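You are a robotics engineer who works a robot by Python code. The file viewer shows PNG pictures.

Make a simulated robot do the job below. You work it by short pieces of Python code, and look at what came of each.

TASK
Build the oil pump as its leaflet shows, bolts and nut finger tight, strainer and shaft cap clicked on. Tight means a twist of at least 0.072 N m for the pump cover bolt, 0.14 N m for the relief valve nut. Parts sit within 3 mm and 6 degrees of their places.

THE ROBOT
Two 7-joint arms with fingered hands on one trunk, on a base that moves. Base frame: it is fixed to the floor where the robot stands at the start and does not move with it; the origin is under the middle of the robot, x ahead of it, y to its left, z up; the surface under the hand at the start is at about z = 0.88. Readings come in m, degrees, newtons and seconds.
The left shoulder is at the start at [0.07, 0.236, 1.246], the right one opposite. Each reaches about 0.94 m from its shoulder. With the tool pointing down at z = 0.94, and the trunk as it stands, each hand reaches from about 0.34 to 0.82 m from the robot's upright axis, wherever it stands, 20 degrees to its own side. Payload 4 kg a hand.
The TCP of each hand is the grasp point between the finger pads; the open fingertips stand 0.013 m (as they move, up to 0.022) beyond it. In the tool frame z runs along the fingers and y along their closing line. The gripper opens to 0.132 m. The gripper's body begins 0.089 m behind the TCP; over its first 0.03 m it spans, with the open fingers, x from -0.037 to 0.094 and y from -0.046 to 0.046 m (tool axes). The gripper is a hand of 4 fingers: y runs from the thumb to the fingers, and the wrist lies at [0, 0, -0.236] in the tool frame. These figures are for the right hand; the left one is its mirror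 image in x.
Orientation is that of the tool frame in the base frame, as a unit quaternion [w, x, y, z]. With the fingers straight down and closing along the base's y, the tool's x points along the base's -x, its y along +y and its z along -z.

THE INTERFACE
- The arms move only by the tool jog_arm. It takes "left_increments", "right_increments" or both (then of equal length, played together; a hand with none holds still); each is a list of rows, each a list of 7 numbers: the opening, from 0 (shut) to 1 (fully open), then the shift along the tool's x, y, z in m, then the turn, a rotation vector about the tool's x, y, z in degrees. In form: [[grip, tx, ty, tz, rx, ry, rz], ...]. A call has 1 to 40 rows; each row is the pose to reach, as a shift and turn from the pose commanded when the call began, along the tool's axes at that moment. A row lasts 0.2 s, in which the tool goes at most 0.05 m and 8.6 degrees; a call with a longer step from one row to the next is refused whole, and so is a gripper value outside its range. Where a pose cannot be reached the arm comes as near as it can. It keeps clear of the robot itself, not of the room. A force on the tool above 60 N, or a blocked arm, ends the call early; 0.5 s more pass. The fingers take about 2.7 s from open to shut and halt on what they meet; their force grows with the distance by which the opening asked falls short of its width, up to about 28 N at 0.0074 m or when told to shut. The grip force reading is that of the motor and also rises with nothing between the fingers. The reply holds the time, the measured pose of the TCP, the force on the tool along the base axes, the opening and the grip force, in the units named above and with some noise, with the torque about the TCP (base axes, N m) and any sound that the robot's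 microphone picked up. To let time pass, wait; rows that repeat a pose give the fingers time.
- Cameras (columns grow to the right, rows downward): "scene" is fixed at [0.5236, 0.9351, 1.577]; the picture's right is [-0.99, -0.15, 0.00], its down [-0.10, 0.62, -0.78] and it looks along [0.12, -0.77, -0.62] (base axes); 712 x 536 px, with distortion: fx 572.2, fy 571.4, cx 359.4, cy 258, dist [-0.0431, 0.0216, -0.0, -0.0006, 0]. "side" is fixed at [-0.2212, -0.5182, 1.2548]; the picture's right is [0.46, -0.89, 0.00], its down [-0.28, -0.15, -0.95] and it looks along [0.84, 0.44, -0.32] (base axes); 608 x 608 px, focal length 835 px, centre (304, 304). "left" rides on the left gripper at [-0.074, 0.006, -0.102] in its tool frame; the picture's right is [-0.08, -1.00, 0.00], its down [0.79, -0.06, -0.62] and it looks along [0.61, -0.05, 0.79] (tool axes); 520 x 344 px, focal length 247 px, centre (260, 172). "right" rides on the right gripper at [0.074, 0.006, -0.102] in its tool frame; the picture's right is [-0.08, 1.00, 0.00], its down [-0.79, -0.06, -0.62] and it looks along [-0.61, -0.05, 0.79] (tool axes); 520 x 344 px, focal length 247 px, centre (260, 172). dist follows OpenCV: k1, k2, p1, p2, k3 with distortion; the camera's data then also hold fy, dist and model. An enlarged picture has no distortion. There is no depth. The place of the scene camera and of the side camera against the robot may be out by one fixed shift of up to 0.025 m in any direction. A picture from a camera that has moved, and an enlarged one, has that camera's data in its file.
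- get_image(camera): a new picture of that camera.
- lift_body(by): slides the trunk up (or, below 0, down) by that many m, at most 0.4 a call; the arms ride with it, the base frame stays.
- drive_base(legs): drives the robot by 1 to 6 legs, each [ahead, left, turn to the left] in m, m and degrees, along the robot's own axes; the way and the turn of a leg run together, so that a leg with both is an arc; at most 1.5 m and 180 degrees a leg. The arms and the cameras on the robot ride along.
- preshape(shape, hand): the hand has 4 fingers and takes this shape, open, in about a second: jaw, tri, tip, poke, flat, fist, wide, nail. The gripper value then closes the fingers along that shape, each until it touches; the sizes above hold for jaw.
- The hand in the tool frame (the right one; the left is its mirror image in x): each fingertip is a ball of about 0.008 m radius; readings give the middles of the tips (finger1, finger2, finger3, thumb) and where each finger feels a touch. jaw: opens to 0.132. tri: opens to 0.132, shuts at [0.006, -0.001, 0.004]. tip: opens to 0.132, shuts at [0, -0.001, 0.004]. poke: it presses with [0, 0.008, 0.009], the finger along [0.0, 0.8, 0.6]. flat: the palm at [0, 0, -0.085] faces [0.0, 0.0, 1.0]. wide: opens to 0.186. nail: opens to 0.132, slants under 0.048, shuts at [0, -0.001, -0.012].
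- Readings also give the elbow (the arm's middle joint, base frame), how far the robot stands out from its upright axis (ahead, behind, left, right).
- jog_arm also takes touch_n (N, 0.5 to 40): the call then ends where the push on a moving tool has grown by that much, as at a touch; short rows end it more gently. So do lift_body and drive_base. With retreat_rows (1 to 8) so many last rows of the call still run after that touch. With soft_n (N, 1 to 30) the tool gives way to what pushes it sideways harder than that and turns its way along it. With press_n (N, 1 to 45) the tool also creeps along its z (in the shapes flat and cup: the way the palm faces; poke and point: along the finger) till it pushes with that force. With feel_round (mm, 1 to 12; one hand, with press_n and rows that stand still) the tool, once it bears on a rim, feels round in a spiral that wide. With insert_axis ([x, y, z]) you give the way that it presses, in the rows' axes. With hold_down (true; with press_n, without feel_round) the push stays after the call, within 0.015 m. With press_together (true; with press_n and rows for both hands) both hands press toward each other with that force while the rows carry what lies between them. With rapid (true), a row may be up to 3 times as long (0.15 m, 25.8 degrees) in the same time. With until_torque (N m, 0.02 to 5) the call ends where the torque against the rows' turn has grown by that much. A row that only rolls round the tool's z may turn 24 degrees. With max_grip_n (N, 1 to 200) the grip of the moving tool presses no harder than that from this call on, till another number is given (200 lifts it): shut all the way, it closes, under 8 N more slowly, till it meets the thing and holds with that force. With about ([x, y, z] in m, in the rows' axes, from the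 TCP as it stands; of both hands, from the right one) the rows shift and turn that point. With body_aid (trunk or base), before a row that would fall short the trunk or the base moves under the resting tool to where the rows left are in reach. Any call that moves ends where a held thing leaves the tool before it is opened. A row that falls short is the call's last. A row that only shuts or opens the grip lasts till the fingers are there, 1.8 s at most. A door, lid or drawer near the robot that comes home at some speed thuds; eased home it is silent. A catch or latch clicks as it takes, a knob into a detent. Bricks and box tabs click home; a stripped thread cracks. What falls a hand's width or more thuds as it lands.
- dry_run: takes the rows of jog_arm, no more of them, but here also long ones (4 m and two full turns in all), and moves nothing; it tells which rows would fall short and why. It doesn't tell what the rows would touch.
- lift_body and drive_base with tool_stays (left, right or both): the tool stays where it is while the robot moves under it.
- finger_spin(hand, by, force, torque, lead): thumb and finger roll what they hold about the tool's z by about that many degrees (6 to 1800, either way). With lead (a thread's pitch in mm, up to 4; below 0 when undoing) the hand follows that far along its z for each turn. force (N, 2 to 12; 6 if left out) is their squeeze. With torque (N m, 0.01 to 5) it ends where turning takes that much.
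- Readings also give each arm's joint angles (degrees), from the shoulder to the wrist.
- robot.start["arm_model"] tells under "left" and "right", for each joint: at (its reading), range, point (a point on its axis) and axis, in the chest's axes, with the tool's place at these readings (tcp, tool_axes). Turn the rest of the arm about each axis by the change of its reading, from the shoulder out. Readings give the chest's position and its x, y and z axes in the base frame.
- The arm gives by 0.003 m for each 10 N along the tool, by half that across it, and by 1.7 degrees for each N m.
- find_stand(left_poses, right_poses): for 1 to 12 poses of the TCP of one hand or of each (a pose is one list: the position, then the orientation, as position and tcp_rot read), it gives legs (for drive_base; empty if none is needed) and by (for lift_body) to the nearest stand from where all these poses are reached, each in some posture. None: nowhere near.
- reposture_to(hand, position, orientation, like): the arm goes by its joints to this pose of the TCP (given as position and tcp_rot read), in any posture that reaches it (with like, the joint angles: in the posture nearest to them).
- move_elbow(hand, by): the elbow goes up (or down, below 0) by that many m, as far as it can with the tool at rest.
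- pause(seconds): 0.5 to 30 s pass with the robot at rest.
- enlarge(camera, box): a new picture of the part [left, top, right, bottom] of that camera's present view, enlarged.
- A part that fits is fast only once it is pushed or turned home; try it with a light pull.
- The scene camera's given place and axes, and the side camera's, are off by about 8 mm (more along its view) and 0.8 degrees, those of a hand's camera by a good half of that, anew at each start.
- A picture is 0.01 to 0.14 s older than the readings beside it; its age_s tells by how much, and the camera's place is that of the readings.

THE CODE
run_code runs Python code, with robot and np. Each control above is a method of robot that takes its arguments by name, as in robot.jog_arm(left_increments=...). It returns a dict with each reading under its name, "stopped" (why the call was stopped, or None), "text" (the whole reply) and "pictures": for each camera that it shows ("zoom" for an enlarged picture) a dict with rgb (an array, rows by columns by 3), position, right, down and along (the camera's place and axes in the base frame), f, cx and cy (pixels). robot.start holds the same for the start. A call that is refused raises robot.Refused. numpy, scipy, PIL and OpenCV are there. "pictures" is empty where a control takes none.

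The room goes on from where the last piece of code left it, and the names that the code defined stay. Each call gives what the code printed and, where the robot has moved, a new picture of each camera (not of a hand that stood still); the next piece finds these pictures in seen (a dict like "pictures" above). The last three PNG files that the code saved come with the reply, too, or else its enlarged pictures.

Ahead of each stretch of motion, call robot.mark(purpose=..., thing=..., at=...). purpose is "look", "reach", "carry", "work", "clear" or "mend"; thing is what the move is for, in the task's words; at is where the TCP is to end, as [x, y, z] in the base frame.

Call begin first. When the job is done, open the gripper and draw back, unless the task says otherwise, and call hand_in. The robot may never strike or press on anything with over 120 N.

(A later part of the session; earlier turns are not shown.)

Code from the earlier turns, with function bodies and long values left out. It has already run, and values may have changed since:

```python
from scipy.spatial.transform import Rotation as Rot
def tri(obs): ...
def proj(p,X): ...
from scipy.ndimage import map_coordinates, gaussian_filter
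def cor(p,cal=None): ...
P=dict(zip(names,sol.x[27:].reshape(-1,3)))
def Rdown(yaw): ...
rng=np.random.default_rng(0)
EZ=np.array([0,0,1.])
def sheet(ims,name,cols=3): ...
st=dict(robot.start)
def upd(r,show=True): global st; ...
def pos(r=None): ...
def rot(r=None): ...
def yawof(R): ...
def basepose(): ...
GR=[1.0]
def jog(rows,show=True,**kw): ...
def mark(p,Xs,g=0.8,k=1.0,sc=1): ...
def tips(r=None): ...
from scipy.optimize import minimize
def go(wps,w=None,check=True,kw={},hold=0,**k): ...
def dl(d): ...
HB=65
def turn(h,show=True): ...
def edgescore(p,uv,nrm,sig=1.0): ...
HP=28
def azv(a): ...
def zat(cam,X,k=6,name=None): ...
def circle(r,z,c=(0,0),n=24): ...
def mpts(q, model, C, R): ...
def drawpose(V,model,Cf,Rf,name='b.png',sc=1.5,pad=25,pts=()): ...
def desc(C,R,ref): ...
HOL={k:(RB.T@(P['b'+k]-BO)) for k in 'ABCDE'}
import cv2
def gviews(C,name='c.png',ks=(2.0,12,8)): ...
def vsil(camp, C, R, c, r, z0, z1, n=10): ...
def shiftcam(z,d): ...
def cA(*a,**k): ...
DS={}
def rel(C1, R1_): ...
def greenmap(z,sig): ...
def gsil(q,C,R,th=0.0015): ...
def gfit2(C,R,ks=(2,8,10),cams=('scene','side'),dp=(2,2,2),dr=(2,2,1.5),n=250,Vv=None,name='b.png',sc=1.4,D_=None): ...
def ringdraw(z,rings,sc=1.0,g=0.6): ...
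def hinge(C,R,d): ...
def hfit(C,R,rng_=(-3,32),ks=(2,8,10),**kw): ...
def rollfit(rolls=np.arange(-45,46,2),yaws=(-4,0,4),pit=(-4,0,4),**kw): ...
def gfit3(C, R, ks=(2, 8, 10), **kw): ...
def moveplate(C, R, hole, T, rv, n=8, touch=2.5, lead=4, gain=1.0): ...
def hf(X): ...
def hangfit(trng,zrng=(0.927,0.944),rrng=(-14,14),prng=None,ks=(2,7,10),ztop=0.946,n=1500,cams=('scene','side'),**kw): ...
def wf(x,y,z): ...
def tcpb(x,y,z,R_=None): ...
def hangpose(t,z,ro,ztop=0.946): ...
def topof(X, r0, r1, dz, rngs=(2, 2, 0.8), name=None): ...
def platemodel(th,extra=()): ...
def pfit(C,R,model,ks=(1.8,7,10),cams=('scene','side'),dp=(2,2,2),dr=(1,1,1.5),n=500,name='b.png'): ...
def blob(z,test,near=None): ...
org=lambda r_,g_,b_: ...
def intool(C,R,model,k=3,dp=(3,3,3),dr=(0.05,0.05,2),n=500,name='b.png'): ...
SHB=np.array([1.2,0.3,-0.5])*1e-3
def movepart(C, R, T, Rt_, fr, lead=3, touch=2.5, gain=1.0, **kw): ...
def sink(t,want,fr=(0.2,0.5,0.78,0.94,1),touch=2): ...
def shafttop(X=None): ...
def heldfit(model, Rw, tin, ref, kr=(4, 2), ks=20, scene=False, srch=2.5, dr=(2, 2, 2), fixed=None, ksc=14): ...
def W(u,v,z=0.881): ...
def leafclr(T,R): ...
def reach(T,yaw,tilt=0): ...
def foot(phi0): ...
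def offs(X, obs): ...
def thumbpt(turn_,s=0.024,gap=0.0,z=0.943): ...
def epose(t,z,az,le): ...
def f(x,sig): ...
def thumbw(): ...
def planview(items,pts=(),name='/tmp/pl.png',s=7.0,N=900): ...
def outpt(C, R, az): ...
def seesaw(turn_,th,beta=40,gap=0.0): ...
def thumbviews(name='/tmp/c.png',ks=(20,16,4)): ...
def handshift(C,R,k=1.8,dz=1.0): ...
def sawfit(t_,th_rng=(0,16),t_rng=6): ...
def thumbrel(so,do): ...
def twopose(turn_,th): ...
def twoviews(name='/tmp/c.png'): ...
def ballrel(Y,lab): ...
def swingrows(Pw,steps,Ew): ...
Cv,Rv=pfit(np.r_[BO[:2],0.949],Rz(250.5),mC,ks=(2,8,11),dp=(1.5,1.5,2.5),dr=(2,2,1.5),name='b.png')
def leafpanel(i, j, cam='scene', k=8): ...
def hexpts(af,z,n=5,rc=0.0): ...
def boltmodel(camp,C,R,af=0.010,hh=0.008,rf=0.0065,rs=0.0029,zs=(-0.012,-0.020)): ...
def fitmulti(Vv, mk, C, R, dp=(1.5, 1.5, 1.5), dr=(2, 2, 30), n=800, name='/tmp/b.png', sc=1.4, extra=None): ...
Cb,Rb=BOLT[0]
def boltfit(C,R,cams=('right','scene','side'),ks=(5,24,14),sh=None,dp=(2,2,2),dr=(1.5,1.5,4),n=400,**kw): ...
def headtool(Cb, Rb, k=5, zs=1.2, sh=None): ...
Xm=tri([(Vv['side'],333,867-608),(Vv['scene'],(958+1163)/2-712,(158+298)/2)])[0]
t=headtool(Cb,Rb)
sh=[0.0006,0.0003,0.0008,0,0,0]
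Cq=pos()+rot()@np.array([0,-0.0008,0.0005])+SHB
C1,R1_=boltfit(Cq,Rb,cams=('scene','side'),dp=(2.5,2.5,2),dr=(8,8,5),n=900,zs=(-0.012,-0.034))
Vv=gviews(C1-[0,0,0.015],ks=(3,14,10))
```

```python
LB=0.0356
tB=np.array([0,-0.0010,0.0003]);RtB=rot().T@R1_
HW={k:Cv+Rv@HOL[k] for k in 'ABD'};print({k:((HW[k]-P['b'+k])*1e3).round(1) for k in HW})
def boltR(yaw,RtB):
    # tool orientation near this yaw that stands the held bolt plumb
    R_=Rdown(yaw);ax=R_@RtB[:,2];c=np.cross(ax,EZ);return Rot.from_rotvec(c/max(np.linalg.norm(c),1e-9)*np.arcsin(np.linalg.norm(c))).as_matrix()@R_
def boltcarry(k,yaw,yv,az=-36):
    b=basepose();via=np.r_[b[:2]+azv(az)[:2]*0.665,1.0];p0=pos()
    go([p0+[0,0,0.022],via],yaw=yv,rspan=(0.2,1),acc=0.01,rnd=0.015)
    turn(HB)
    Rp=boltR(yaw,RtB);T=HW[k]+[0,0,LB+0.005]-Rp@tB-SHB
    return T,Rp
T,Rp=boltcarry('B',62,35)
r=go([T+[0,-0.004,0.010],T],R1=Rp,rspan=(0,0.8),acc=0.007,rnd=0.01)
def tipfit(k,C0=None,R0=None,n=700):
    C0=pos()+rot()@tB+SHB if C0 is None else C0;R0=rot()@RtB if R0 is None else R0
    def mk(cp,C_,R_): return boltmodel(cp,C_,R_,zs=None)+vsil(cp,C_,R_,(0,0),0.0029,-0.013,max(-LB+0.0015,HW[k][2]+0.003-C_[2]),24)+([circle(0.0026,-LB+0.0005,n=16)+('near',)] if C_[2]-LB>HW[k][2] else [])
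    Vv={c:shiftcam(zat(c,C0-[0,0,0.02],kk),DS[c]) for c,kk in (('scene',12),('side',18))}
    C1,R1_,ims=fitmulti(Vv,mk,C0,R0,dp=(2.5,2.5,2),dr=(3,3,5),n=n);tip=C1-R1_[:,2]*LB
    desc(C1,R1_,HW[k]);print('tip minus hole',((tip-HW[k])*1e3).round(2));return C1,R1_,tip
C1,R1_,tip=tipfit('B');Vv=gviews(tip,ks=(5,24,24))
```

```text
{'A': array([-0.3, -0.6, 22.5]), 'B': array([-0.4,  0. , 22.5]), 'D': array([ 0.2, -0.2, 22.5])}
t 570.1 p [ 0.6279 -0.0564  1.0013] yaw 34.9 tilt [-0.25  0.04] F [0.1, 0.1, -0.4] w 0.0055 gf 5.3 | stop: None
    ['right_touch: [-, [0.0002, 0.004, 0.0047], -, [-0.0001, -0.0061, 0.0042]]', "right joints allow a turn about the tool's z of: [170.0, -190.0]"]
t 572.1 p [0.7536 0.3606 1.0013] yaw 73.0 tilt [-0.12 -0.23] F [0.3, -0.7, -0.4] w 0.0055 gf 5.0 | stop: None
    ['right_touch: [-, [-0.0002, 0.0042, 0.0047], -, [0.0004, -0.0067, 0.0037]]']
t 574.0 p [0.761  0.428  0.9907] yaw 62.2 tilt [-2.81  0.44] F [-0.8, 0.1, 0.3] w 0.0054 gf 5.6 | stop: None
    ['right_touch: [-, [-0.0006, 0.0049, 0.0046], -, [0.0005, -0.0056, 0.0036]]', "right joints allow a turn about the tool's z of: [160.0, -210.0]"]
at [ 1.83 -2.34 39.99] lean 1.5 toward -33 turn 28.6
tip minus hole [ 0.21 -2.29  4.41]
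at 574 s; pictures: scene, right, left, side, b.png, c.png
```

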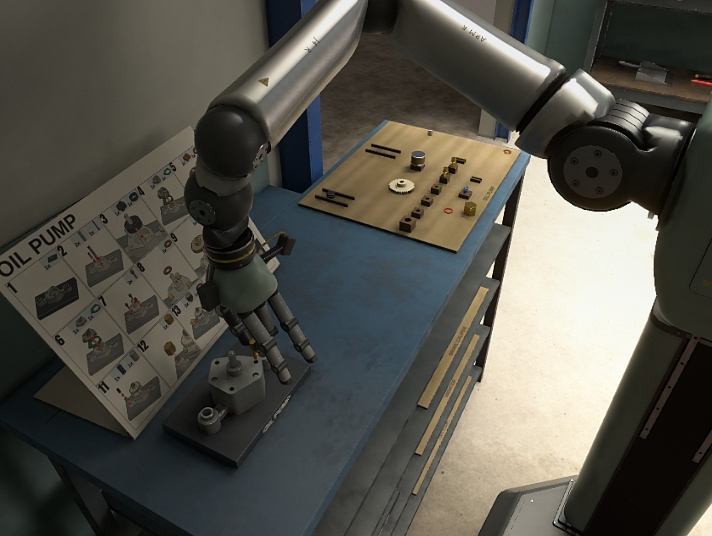

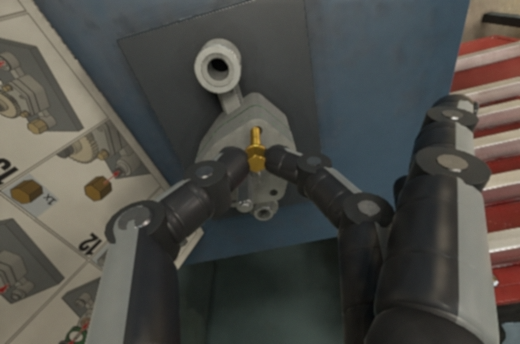

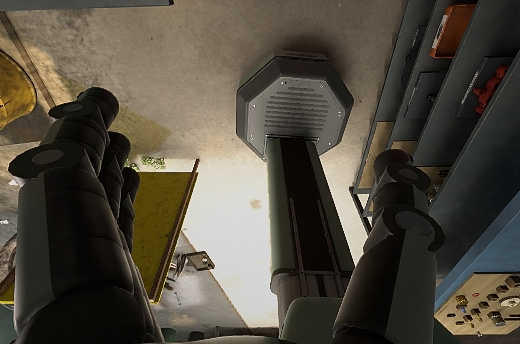

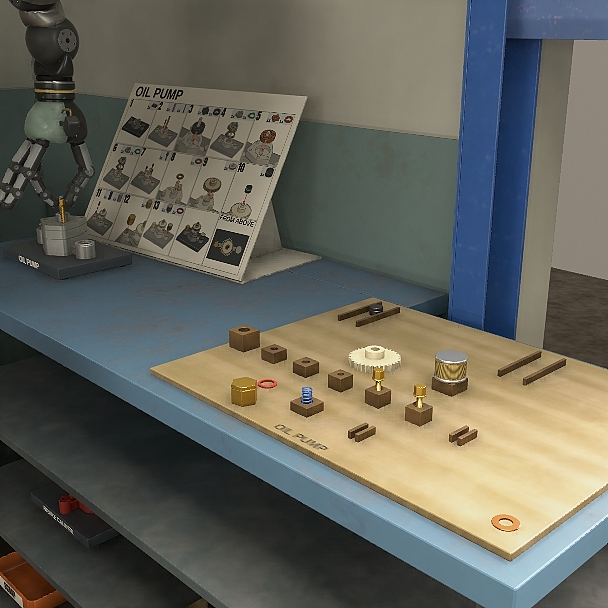

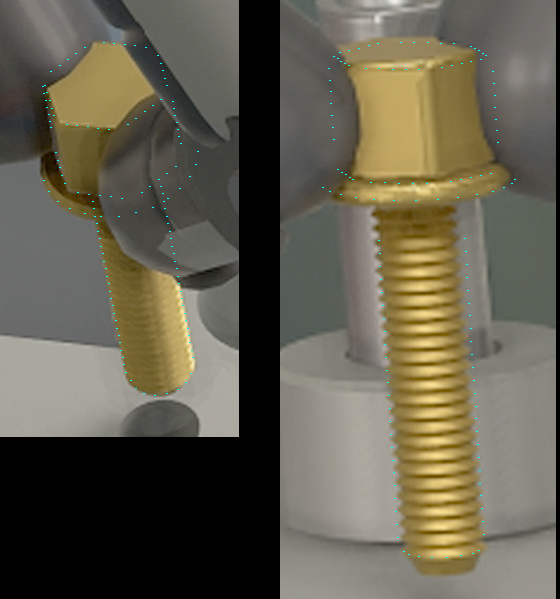

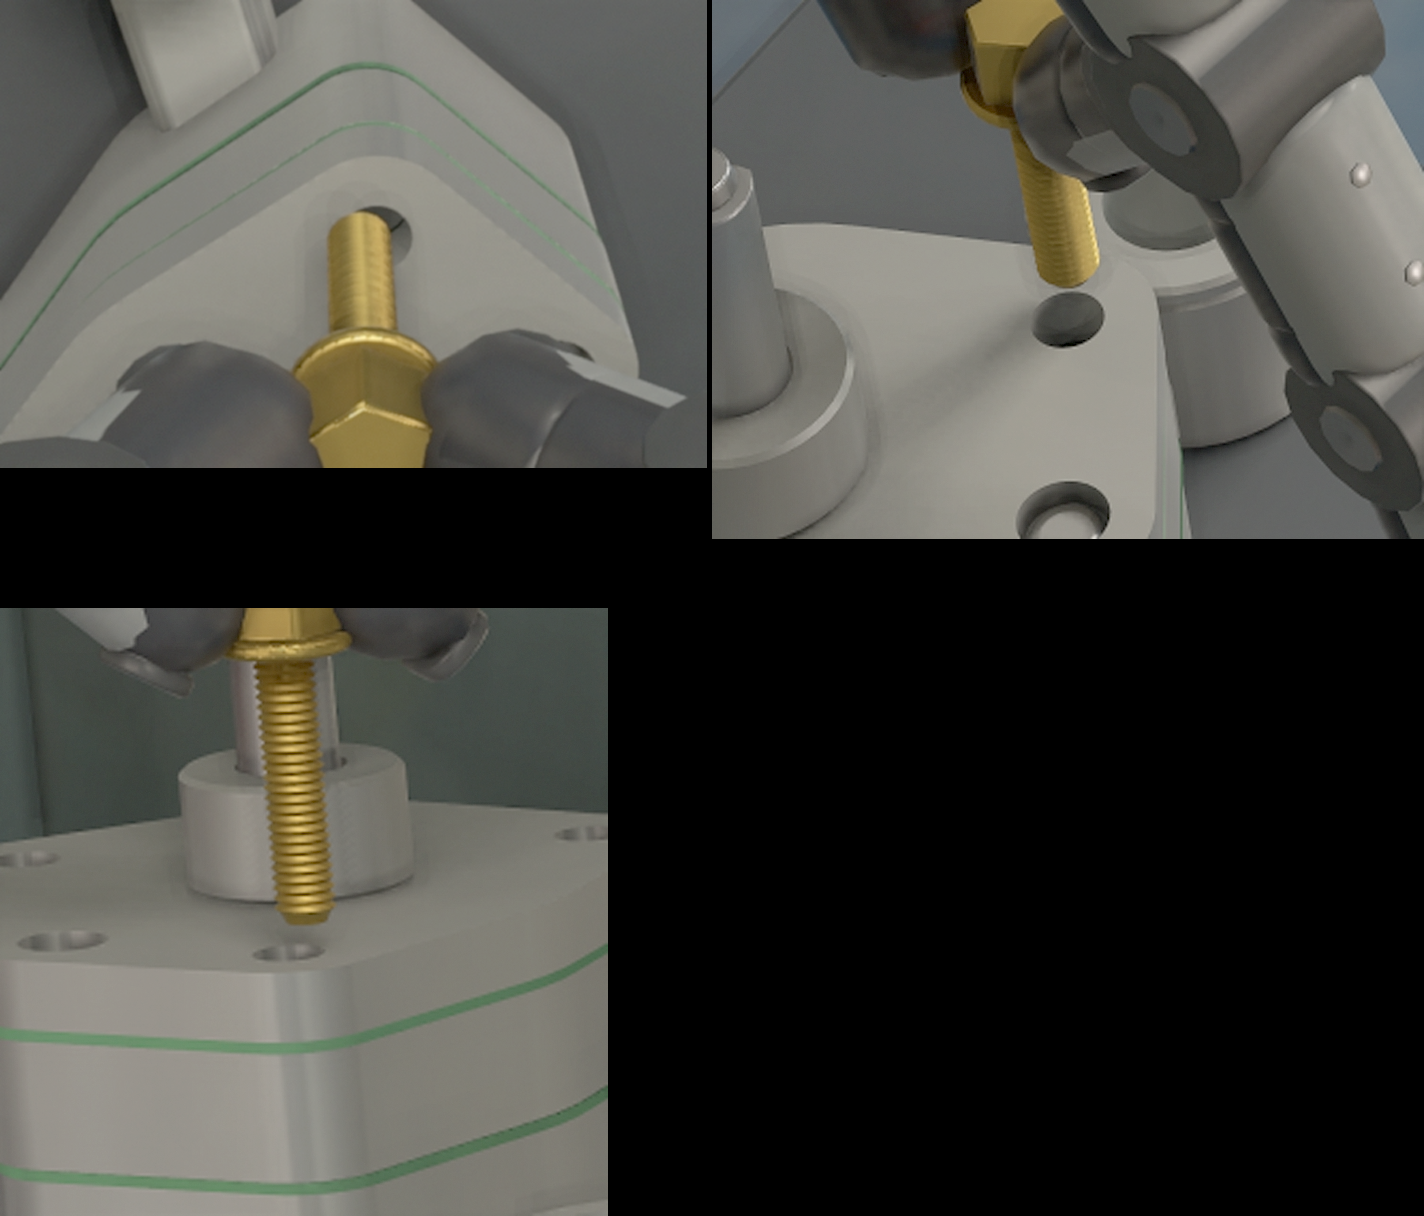

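```python
LB=0.0365
def yelmap(z,sig):
    key=('yel',sig)
    if key not in z:
        a=np.asarray(z['rgb']).astype(float);m=np.clip(((a[...,0]+a[...,1])/2-a[...,2])/(a.mean(2)+15)/0.5,0,1)
        z[key]=(gaussian_filter(m,sig,order=(0,1)),gaussian_filter(m,sig,order=(1,0)))
    return z[key]
def tipfit(k,C0=None,R0=None,zc=None):
    # the shank's outline by its colour, in the two fixed cameras
    C0=pos()+rot()@tB+SHB if C0 is None else C0;R0=rot()@RtB if R0 is None else R0;zc=HW[k][2] if zc is None else zc
    Vv={c:shiftcam(zat(c,C0-[0,0,0.021],kk),DS[c]) for c,kk in (('scene',14),('side',20))};Q={c:cor(Vv[c]) for c in Vv}
    def pts(q,C_,ax):
        v=q['position']-C_;e1=np.cross(ax,v);e1/=np.linalg.norm(e1);e2=np.cross(e1,ax);s0=max(-LB+0.001,zc+0.0035-C_[2]);X=[];N=[]
        for s in np.linspace(-0.0135,s0,16):
            for sg in(1,-1): X.append(C_+ax*s+sg*e1*0.00285);N.append(sg*e1)
        for a_ in np.linspace(-1.3,1.3,9):
            o=np.cos(a_)*e2+np.sin(a_)*e1;X.append(C_-ax*0.0091+o*0.0063);N.append(o*0.7-ax*0.7)
        if C_[2]-LB>zc:
            for a_ in np.linspace(-0.9,0.9,9):
                o=np.cos(a_)*e2+np.sin(a_)*e1;steep=abs(v@ax)/np.linalg.norm(v)>0.7;X.append(C_-ax*(LB-0.001*steep)+o*(0.0028 if steep else 0.0021));N.append(o*0.7-ax*0.7)
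        X=np.array(X);uv=proj(q,X);nn=proj(q,X+np.array(N)*1e-4)-uv;return uv,nn/np.linalg.norm(nn,axis=1)[:,None]
    def ps(x): ax=R0[:,2]+np.r_[np.radians(x[3:5]),0];ax/=np.linalg.norm(ax);return C0-R0[:,2]*0.022+x[:3]*1e-3+ax*0.022,ax
    def f(x,sig):
        s=0
        for c in Vv:
            gx,gy=yelmap(Vv[c],sig);uv,nn=pts(Q[c],*ps(x));co=[uv[:,1]-0.5,uv[:,0]-0.5];s+=(map_coordinates(gx,co,order=1)*nn[:,0]+map_coordinates(gy,co,order=1)*nn[:,1]).mean()*sig
        return s
    res=[]
    for x in sorted(rng.uniform(-1,1,(500,5))*[3,3,2,3,3],key=lambda x:f(x,6.0))[:3]:
        for sig,h in((5.0,0.6),(2.0,0.25)):
            o=minimize(f,x,args=(sig,),method='Nelder-Mead',options=dict(initial_simplex=x+np.vstack([np.zeros(5),h*np.diag([1,1,1,2,2])]),xatol=0.01,fatol=1e-5,maxfev=400));x=o.x
        res.append(o)
    C1,ax=ps(min(res,key=lambda o:o.fun).x);c=np.cross(R0[:,2],ax);R1_=Rot.from_rotvec(c).as_matrix()@R0;tip=C1-ax*LB;ims=[]
    for c in Vv:
        im=mark(Vv[c],[],0.6,sc=1.3)
        for u,v in np.vstack([pts(Q[c],C1,ax)[0],proj(Q[c],HW[k]+circle(0.0034,0,n=20)[0])])*1.3-0.5: cv2.circle(im,(int(round(u)),int(round(v))),1,(255,0,255),-1)
        ims.append(im)
    sheet(ims,'/tmp/b.png',2);desc(C1,R1_,HW[k]);print('tip minus hole',((tip-HW[k])*1e3).round(2));return C1,R1_,tip
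C1,R1_,tip=tipfit('B',C1,R1_)
def plumb(R_): return Rot.from_rotvec(np.cross(R_[:,2],EZ)).as_matrix()@R_
r,_,_=movepart(tip,R1_,HW['B']+[0,0,0.0015],plumb(R1_),(0.1,0.4,0.75,1),lead=3,touch=2,gain=0.9)
C1,R1_,tip=tipfit('B',HW['B']+[0,0,0.0015+LB],plumb(R1_))
```

```text
at [ 1.55 -1.55 39.99] lean 1.4 toward 48 turn 28.6
tip minus hole [ 0.38 -2.62  3.5 ]
t 575.1 p [0.7585 0.4293 0.988 ] yaw 62.3 tilt [-1.81  1.45] F [-0.6, -0.2, 0.4] w 0.0054 gf 4.7 | stop: None
    ['right_touch: [-, [-0.0005, 0.0039, 0.0053], -, [-0.0003, -0.0059, 0.0038]]', "right joints allow a turn about the tool's z of: [150.0, -210.0]"]
[None, [-0.0005, 0.0039, 0.0053], None, [-0.0003, -0.0059, 0.0038]]
at [ 0.23 -0.67 38.88] lean 0.1 toward 154 turn 28.6
tip minus hole [ 0.04 -0.73  2.38]
at 575 s; pictures: scene, side, b.png
```

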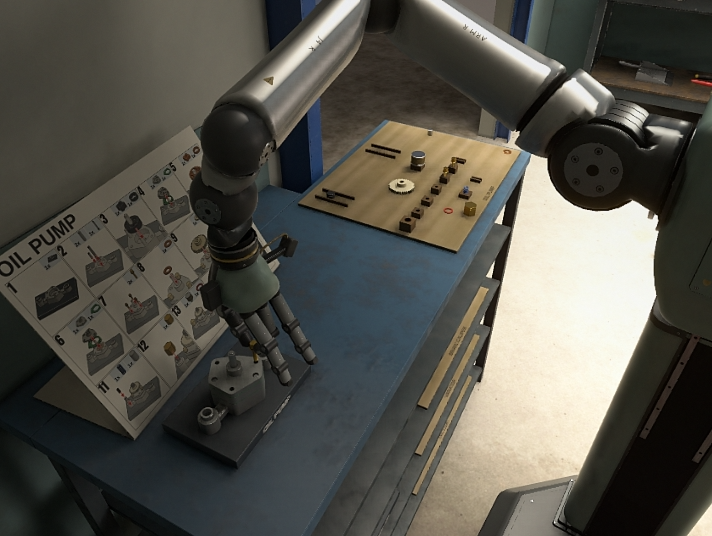

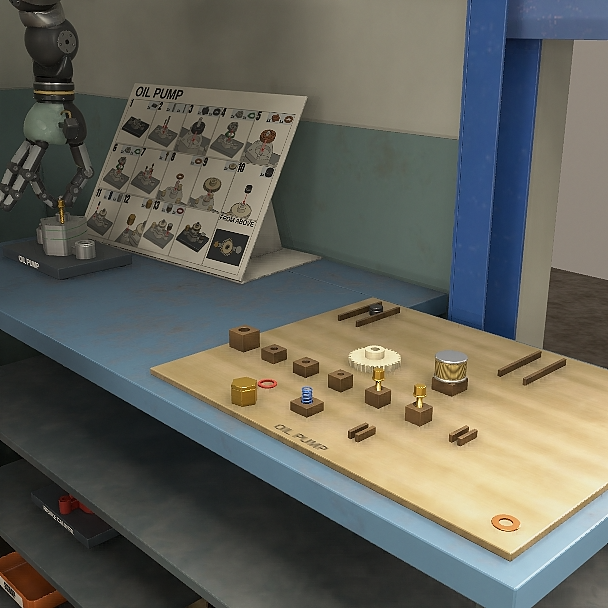

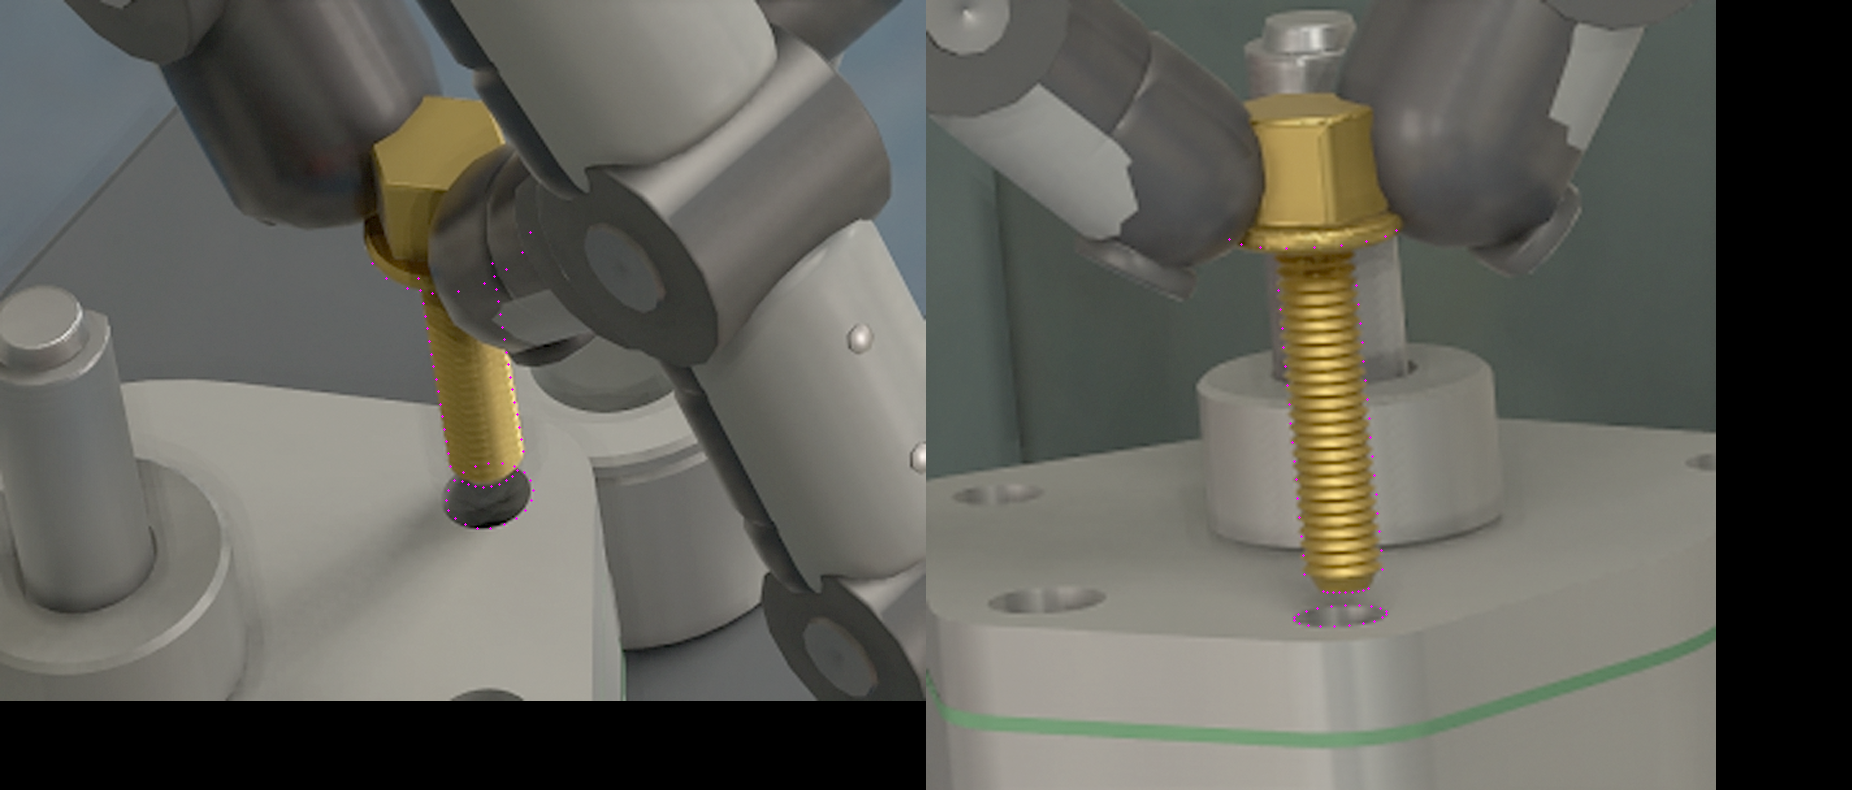

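```python
def boltdown(k,tip,R1_,depth=0.0235):
    tot=tip[2]-HW[k][2]+depth;ds=np.r_[0.0003,0.001,np.arange(0.0022,0.0055,0.0012),np.arange(0.0075,tot-0.004,0.0025),tot-0.003,tot-0.0015,tot]
    r,_,_=movepart(tip,R1_,HW[k]+[0,0,-depth],plumb(R1_),ds/tot,lead=2,touch=2,gain=0.9);return r
p0=pos();r=boltdown('B',tip,R1_);print('went',((pos()-p0)*1e3).round(1))
def headfit(k,z0,R0,dp=(1.5,1.5,3),dr=(2,2,30),n=900,cams=('scene','side')):
    C0=np.r_[HW[k][:2],z0];mk=lambda cp,C_,R_:boltmodel(cp,C_,R_,zs=None)
    Vv={c:shiftcam(zat(c,C0-[0,0,0.005],kk),DS[c]) for c,kk in (('scene',20),('side',28)) if c in cams}
    C1,R1_,_=fitmulti(Vv,mk,C0,R0,dp=dp,dr=dr,n=n);desc(C1,R1_,HW[k]);return C1,R1_
Ch1,Rh1=headfit('B',0.9625,plumb(R1_),dr=(2,2,5));Vv=gviews(Ch1-[0,0,0.008],ks=(4,16,20))
```

```text
t 577.4 p [0.759  0.4297 0.9768] yaw 62.3 tilt [-1.81  1.45] F [-0.5, -0.3, 0.8] w 0.0 gf 5.3 | stop: stopped in row 10 (right hand): the held thing left the tool; the commanded pose is now the measured one
    ["right joints allow a turn about the tool's z of: [160.0, -210.0]", 'stopped in row 10 (right hand): the held thing left the tool; the commanded pose is now the measured one']
None
went [  0.5   0.4 -11.2]
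at [ 0.52  0.15 13.79] lean 0.9 toward 108 turn 31.4
at 577 s; pictures: scene, right, side, b.png, c.png
```

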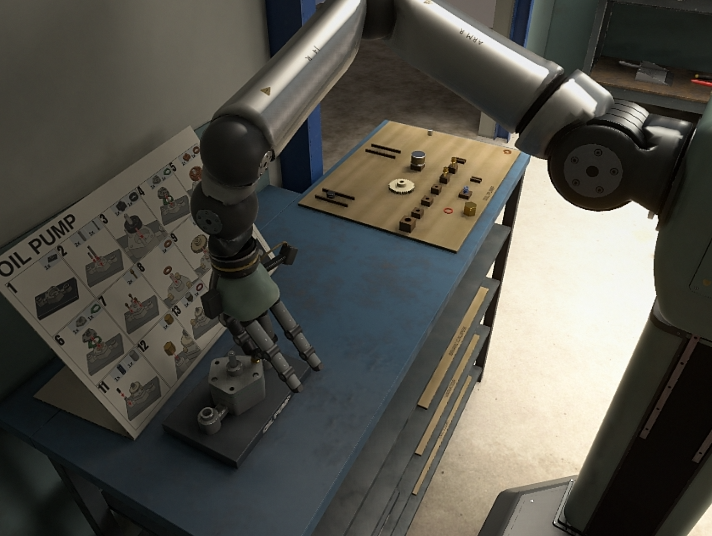

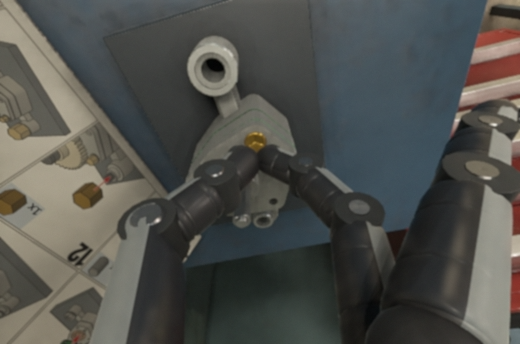

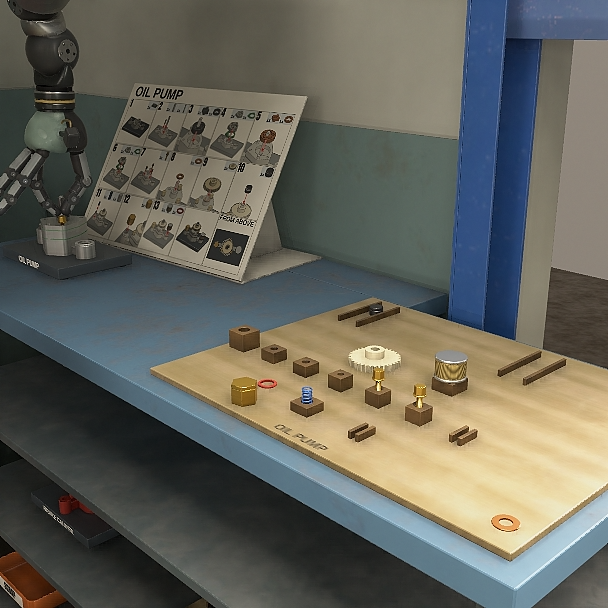

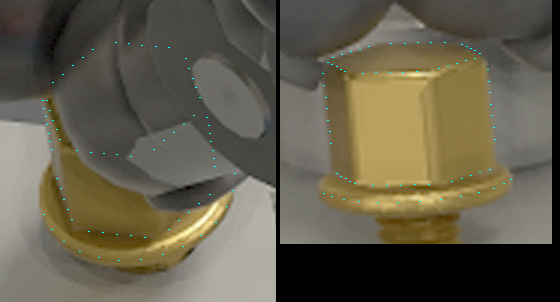

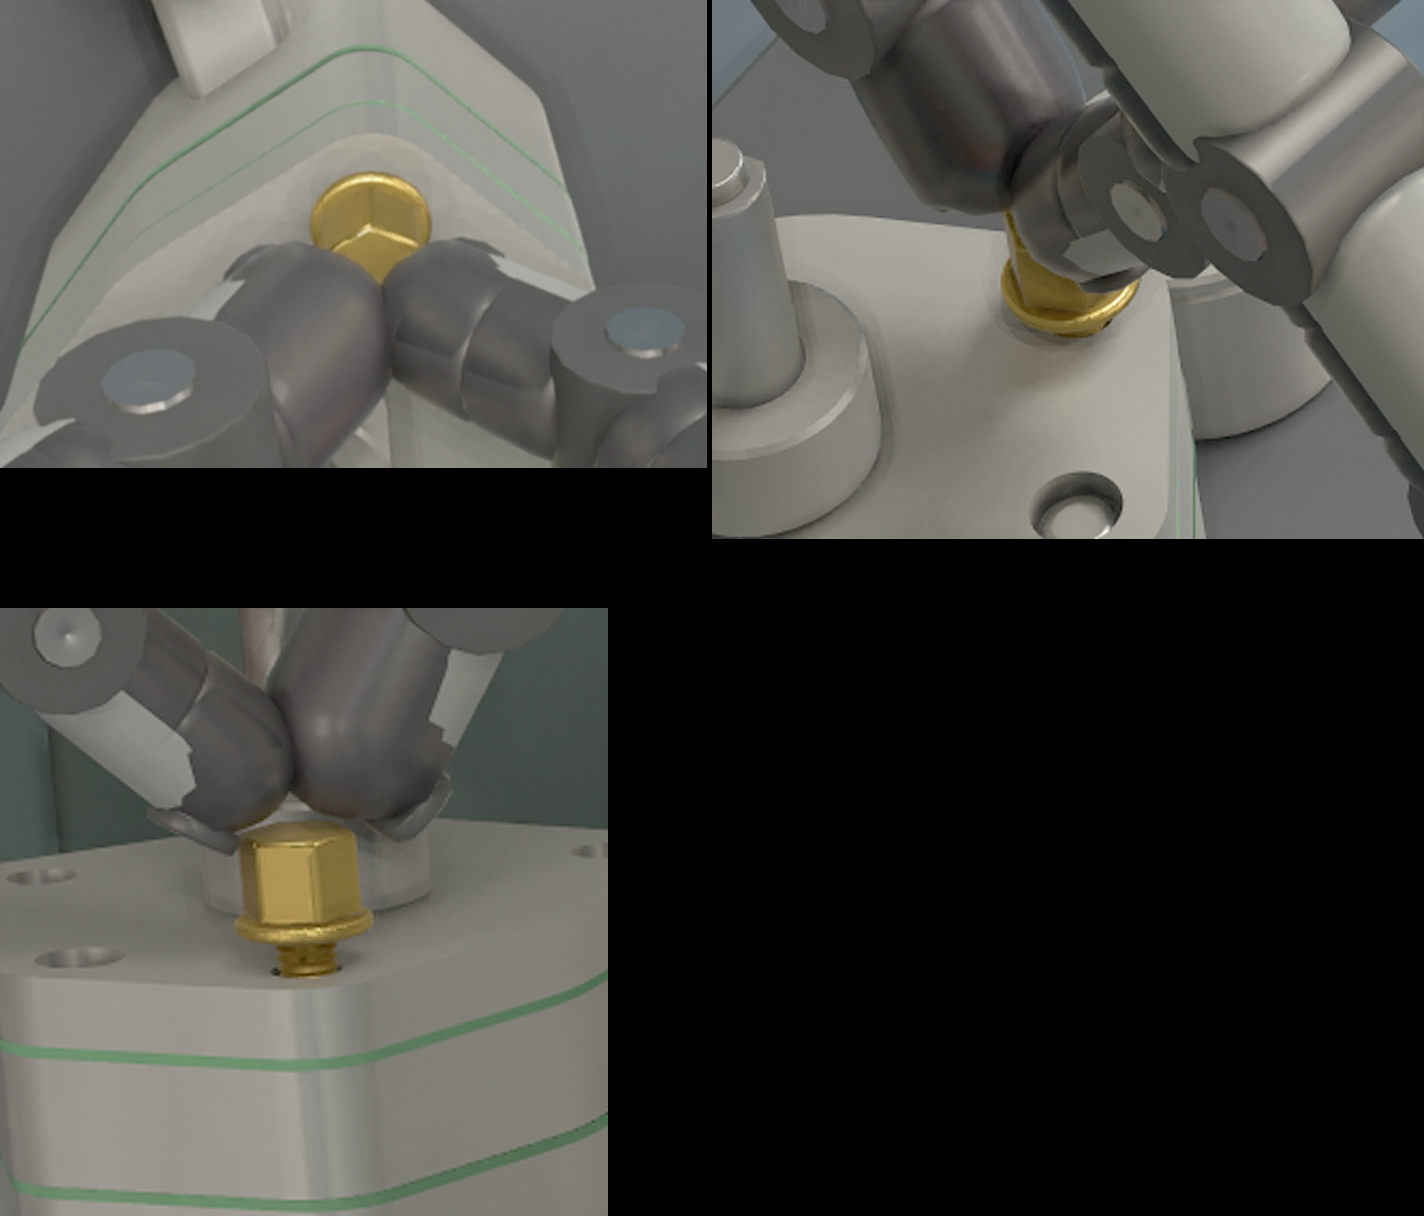

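```python
Cb1=np.r_[(Ch1[:2]+HW['B'][:2])/2,Ch1[2]];Rb1=plumb(Rh1)
robot.mark(purpose='reach',thing='first cover bolt',at=[float(v) for v in Cb1])
Rp=Rdown(61.5);T=Cb1-Rp@np.array([0,-0.0008,0.0012])-np.array([0.0028,-0.0012,-0.0005]);d=T-pos();rv=np.degrees(Rot.from_matrix(rot().T@Rp).as_rotvec());g=0.02/0.132
print(d*1e3)
r=jog([[g,0,0,0,0,0,0]]+[[g]+dl(np.r_[d[:2]*min(1,2*f),d[2]*f])+[float(v) for v in rv*min(1,2*f)] for f in (0.15,0.4,0.65,0.85,0.95,1)],touch_n=2)
t=headtool(Cb1,Rb1);Vv=gviews(Cb1-[0,0,0.006],ks=(4,16,20))
```

```text
[ -0.3999  -0.0683 -12.5563]
t 578.3 p [0.7587 0.43   0.9765] yaw 62.3 tilt [-1.81  1.45] F [0.6, 1.2, 0.5] w 0.0175 gf 0.0 | stop: stopped in row 1 (right hand): the force on the tool changed by as much as was asked; the commanded pose now lies on the row's line, as far along as the tool got
    ["right joints allow a turn about the tool's z of: [160.0, -210.0]", "stopped in row 1 (right hand): the force on the tool changed by as much as was asked; the commanded pose now lies on the row's line, as far along as the tool got"]
head in tool [ 0.76 -2.49 12.86] shift [ 2.  -0.4 -1. ]
at 578 s; pictures: scene, right, side, b.png, c.png
```

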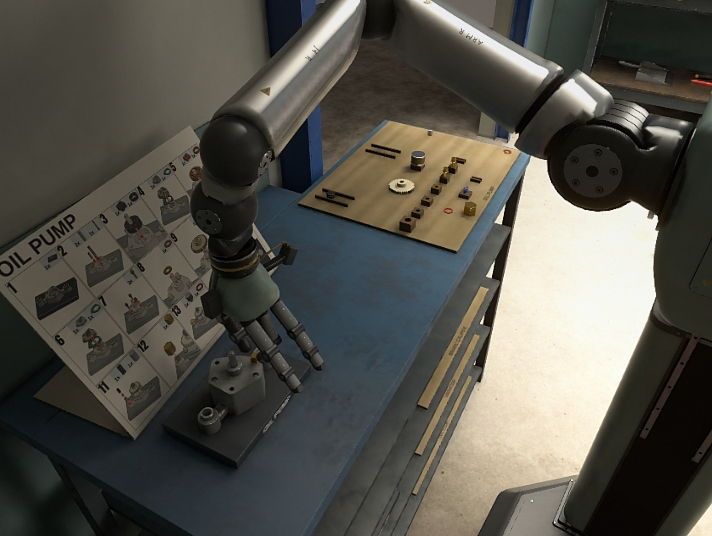

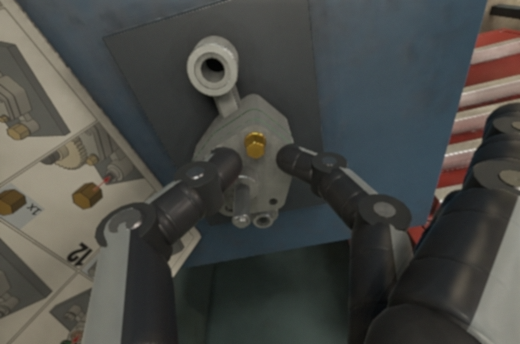

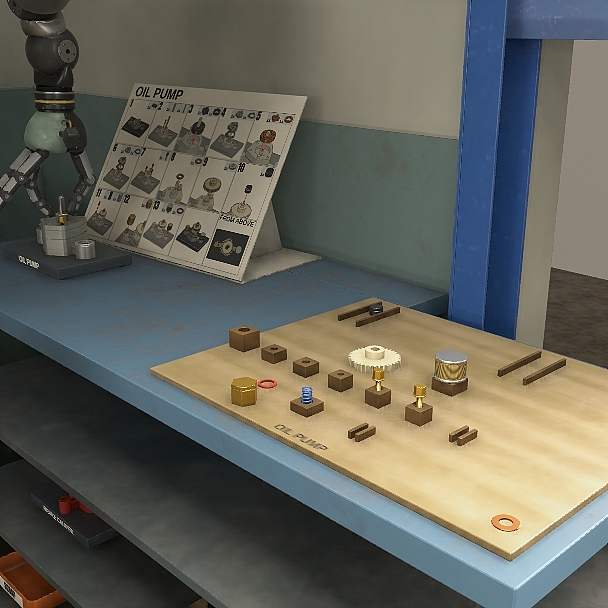

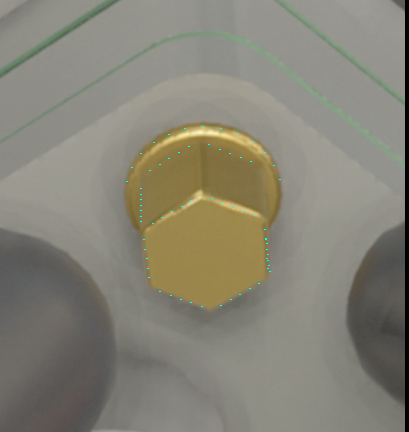

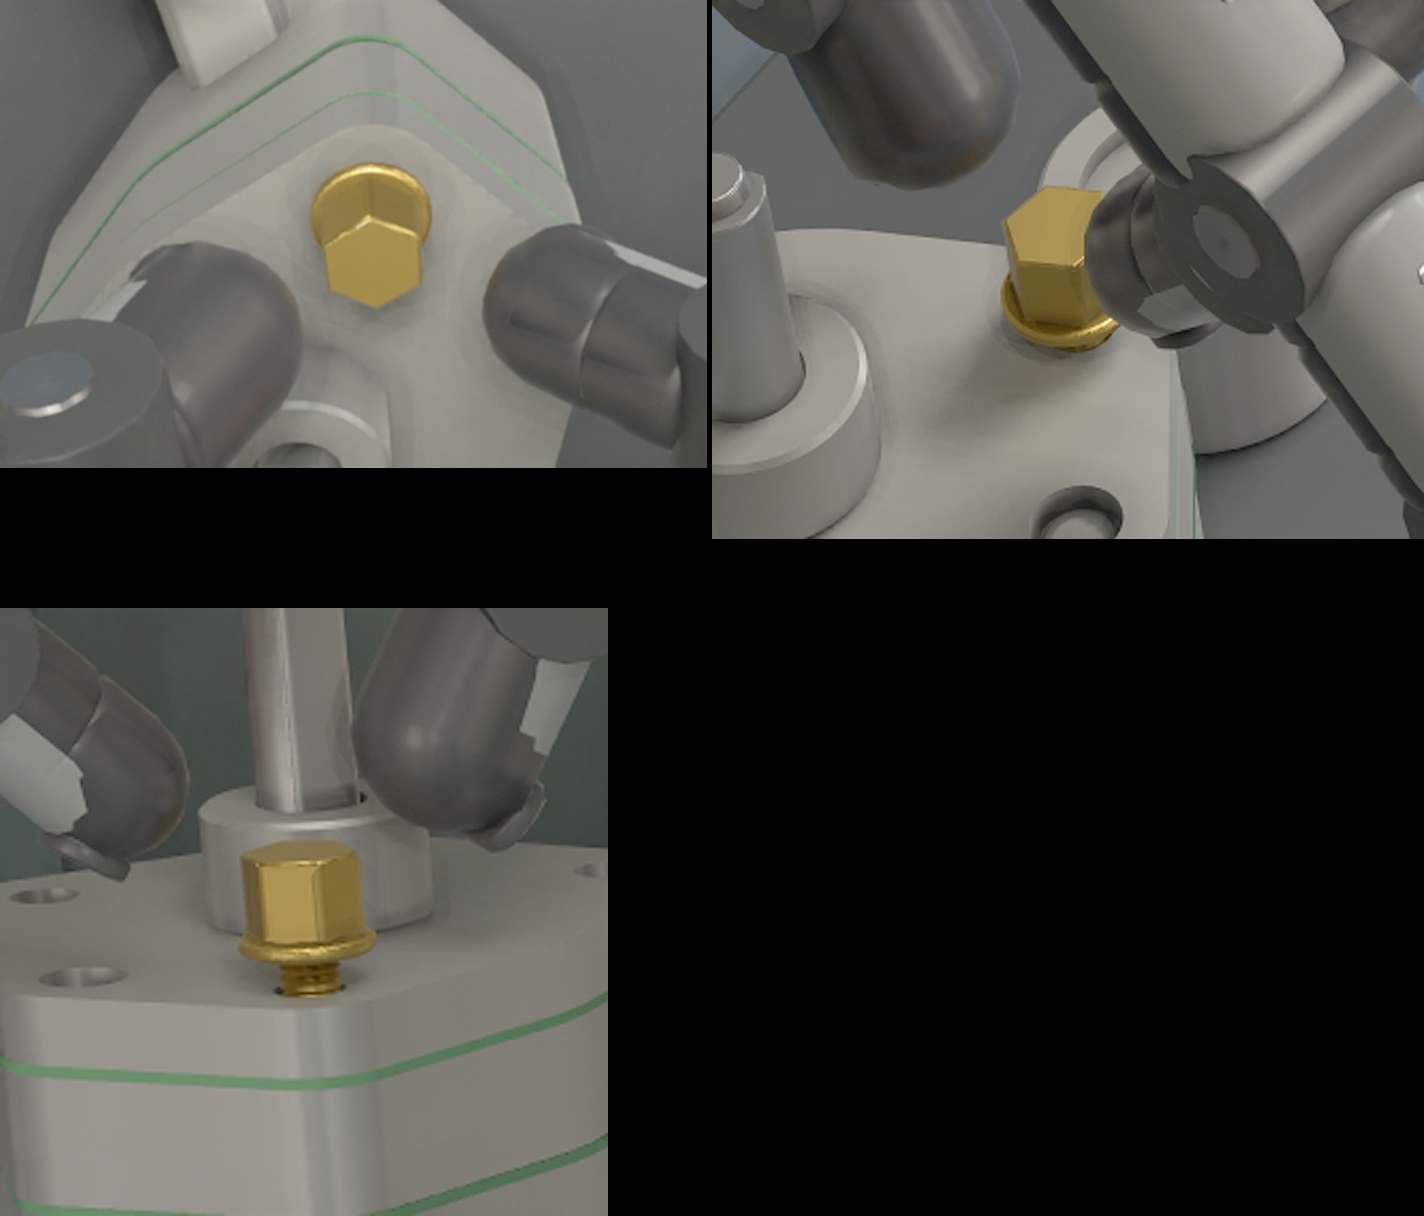

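```python
import inspect
print(pos(),yawof(rot()),st['right_grip_width'],GR)
print(HW,HB,HP)
```

```text
[0.7587 0.43   0.9765] 62.270329824800065 0.0175 [0.15151515151515152]
{'A': array([0.8164, 0.4382, 0.9487]), 'B': array([0.7618, 0.4281, 0.9488]), 'D': array([0.7804, 0.4804, 0.9487])} 65 28
at 578 s; pictures: none, as the robot has not moved
```

```python
print(Cb1, Rb1 if 'Rb1' in globals() else None)
print(tips())
Cb1,Rb1=headfit('B',Cb1[2],Rb1,dr=(2,2,6))
t=headtool(Cb1,Rb1)
print(rot().round(3))
a=robot.enlarge(camera='side',box=[0,0,608,608]) if False else None
```

```text
[0.7621 0.428  0.9625] [[ 0.8538 -0.5206 -0.    ]
 [ 0.5206  0.8538  0.    ]
 [-0.     -0.      1.    ]]
[[0.6572 0.4573 0.9926]
 [0.7439 0.4375 0.9722]
 [0.6796 0.4975 0.9915]
 [0.775  0.4214 0.9721]]
at [ 0.47 -0.01 13.86] lean 0.9 toward -114 turn 30.7
head in tool [ 0.76 -2.42 12.89] shift [ 2.2 -0.6 -0.9]
[[-0.466 -0.884 -0.032]
 [-0.885  0.465  0.025]
 [-0.008  0.04  -0.999]]
at 578 s; pictures: b.png
```

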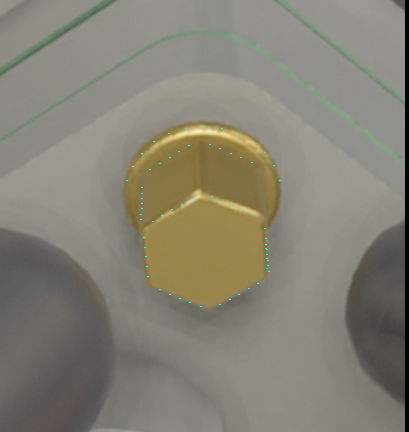

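```python
robot.mark(purpose='reach',thing='pump cover bolt',at=[0.760,0.4285,0.964])
Ch_=pos()+rot()@t
R1=Rdown(61.0);T=Ch_-R1@np.array([0,-0.0008,0.0012])
print(T,T-pos())
p0=pos();R0=rot();rv=Rot.from_matrix(R0.T@R1).as_rotvec();d=T-p0
rows=[[GR[0]]+dl(np.r_[d[:2]*min(1,f*2.5),d[2]*f])+[float(v) for v in np.degrees(rv)*min(1,f*2.5)] for f in (0.2,0.5,0.78,0.94,1)]
r=jog(rows,touch_n=2)
print(st.get('right_touch'))
t=headtool(Cb1,Rb1)
```

```text
[0.7594 0.4289 0.9647] [ 0.0007 -0.0011 -0.0118]
t 579.7 p [0.7604 0.4297 0.9638] yaw 60.9 tilt [-0.31  0.08] F [-0.1, -0.6, 0.2] w 0.0193 gf 0.0 | stop: None
    ["right joints allow a turn about the tool's z of: [150.0, -210.0]"]
None
head in tool [ 0.55 -0.86  0.23] shift [ 1.4 -0.9 -1. ]
at 580 s; pictures: scene, right, side, b.png
```

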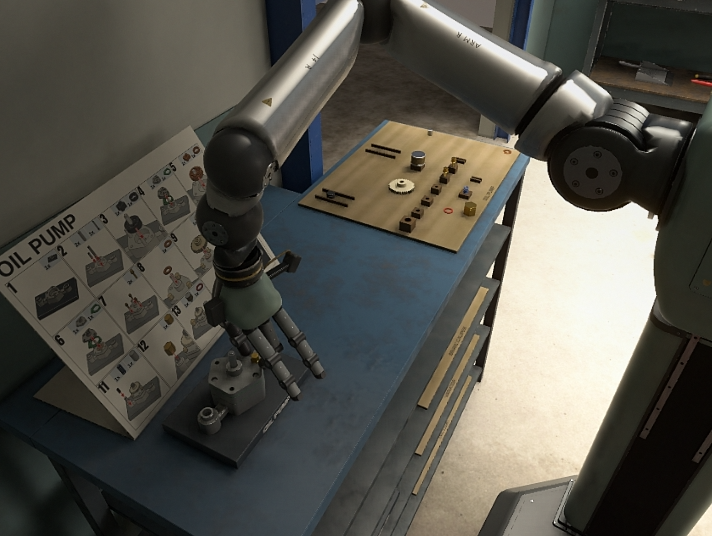

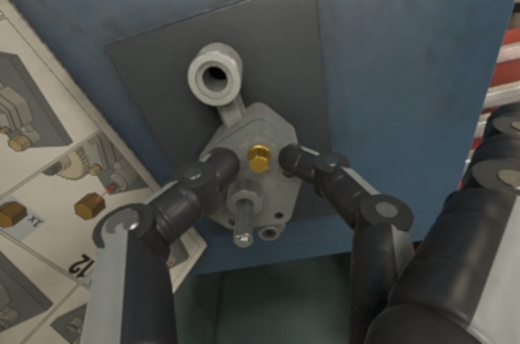

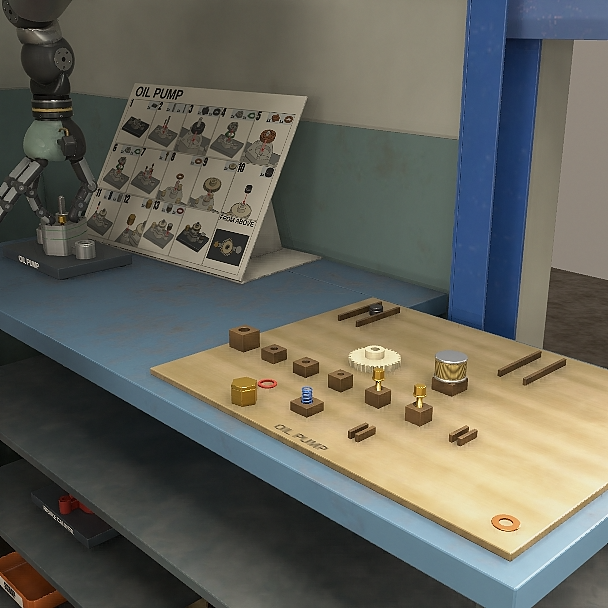

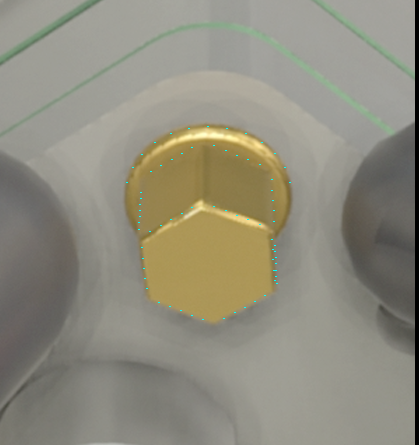

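```python
robot.mark(purpose='work',thing='pump cover bolt',at=[float(v) for v in pos()])
r=robot.finger_spin(hand='right',by=720,force=6,torque=0.05,lead=0.05)
upd(r);print(r['text'])
Cb1,Rb1=headfit('B',Cb1[2]-0.001,Rb1,dp=(1.5,1.5,3),dr=(2,2,30))
```

```text
t 583.0 p [0.7599 0.4278 0.9767] yaw 61.1 tilt [-0.37  0.18] F [-2.0, 2.1, 0.1] w 0.0004 gf 6.4 | stop: the jaws are shut, and hold nothing
    ['left_mean force: [0.01, -0.05, 0.04]', 'right_mean force: [-0.23, -0.23, 5.6]', 'fingers rolled: 0.0', 'strokes: 0']
time_s: 583.0
left_position: [0.098, 0.8207, 1.1578]
left_tcp_rot: [-0.001, -0.54, 0.842, 0.001]
left_ft_force: [-0.4, -1.1, 0.5]
left_mean force: [0.01, -0.05, 0.04]
left_ft_torque: [0.02, 0.01, 0.01]
left_grip_width: 0.132
left_grip_force: 0.0
left_shape: jaw
left_fingertips: [[-0.0229, 0.0738, 0.005], [0.0, 0.0734, 0.0049], [0.0223, 0.074, 0.0042], [-0.0006, -0.0767, 0.0038]]
left_joint angles: [139.6, 38.7, -112.7, 116.2, -83.3, 38.0, -107.9]
left_elbow: [-0.1901, 0.7574, 1.4627]
right_position: [0.7599, 0.4278, 0.9767]
right_tcp_rot: [-0.002, -0.508, 0.861, 0.003]
right_ft_force: [-2.0, 2.1, 0.1]
right_mean force: [-0.23, -0.23, 5.6]
right_ft_torque: [-0.01, 0.01, -0.02]
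right_grip_width: 0.0004
right_grip_force: 6.4
right_shape: tip
right_fingertips: [[0.0228, 0.078, 0.0049], [-0.0002, 0.0061, 0.0062], [-0.0229, 0.0782, 0.0035], [0.0003, -0.0054, 0.0012]]
right_joint angles: [3.4, 114.9, -21.5, 107.4, -65.5, 18.9, 20.3]
right_elbow: [0.6289, 0.184, 1.387]
trunk travel left (down, up): [-0.73, 0.21]
robot x, y, heading: [0.0909, 0.3348, 65.4]
stands out: [0.545, 0.288, 0.505, 0.628]
chest position: [0.0893, 0.3384, 1.2502]
chest axes: [[0.4178, 0.9085, -0.0026], [-0.9085, 0.4178, 0.0008], [0.0018, 0.002, 1.0]]
fingers rolled: 0.0
strokes: 0
stopped: the jaws are shut, and hold nothing
at [ 0.5  -0.08 13.29] lean 2.0 toward -113 turn 30.1
at 583 s; pictures: scene, right, side, b.png
```

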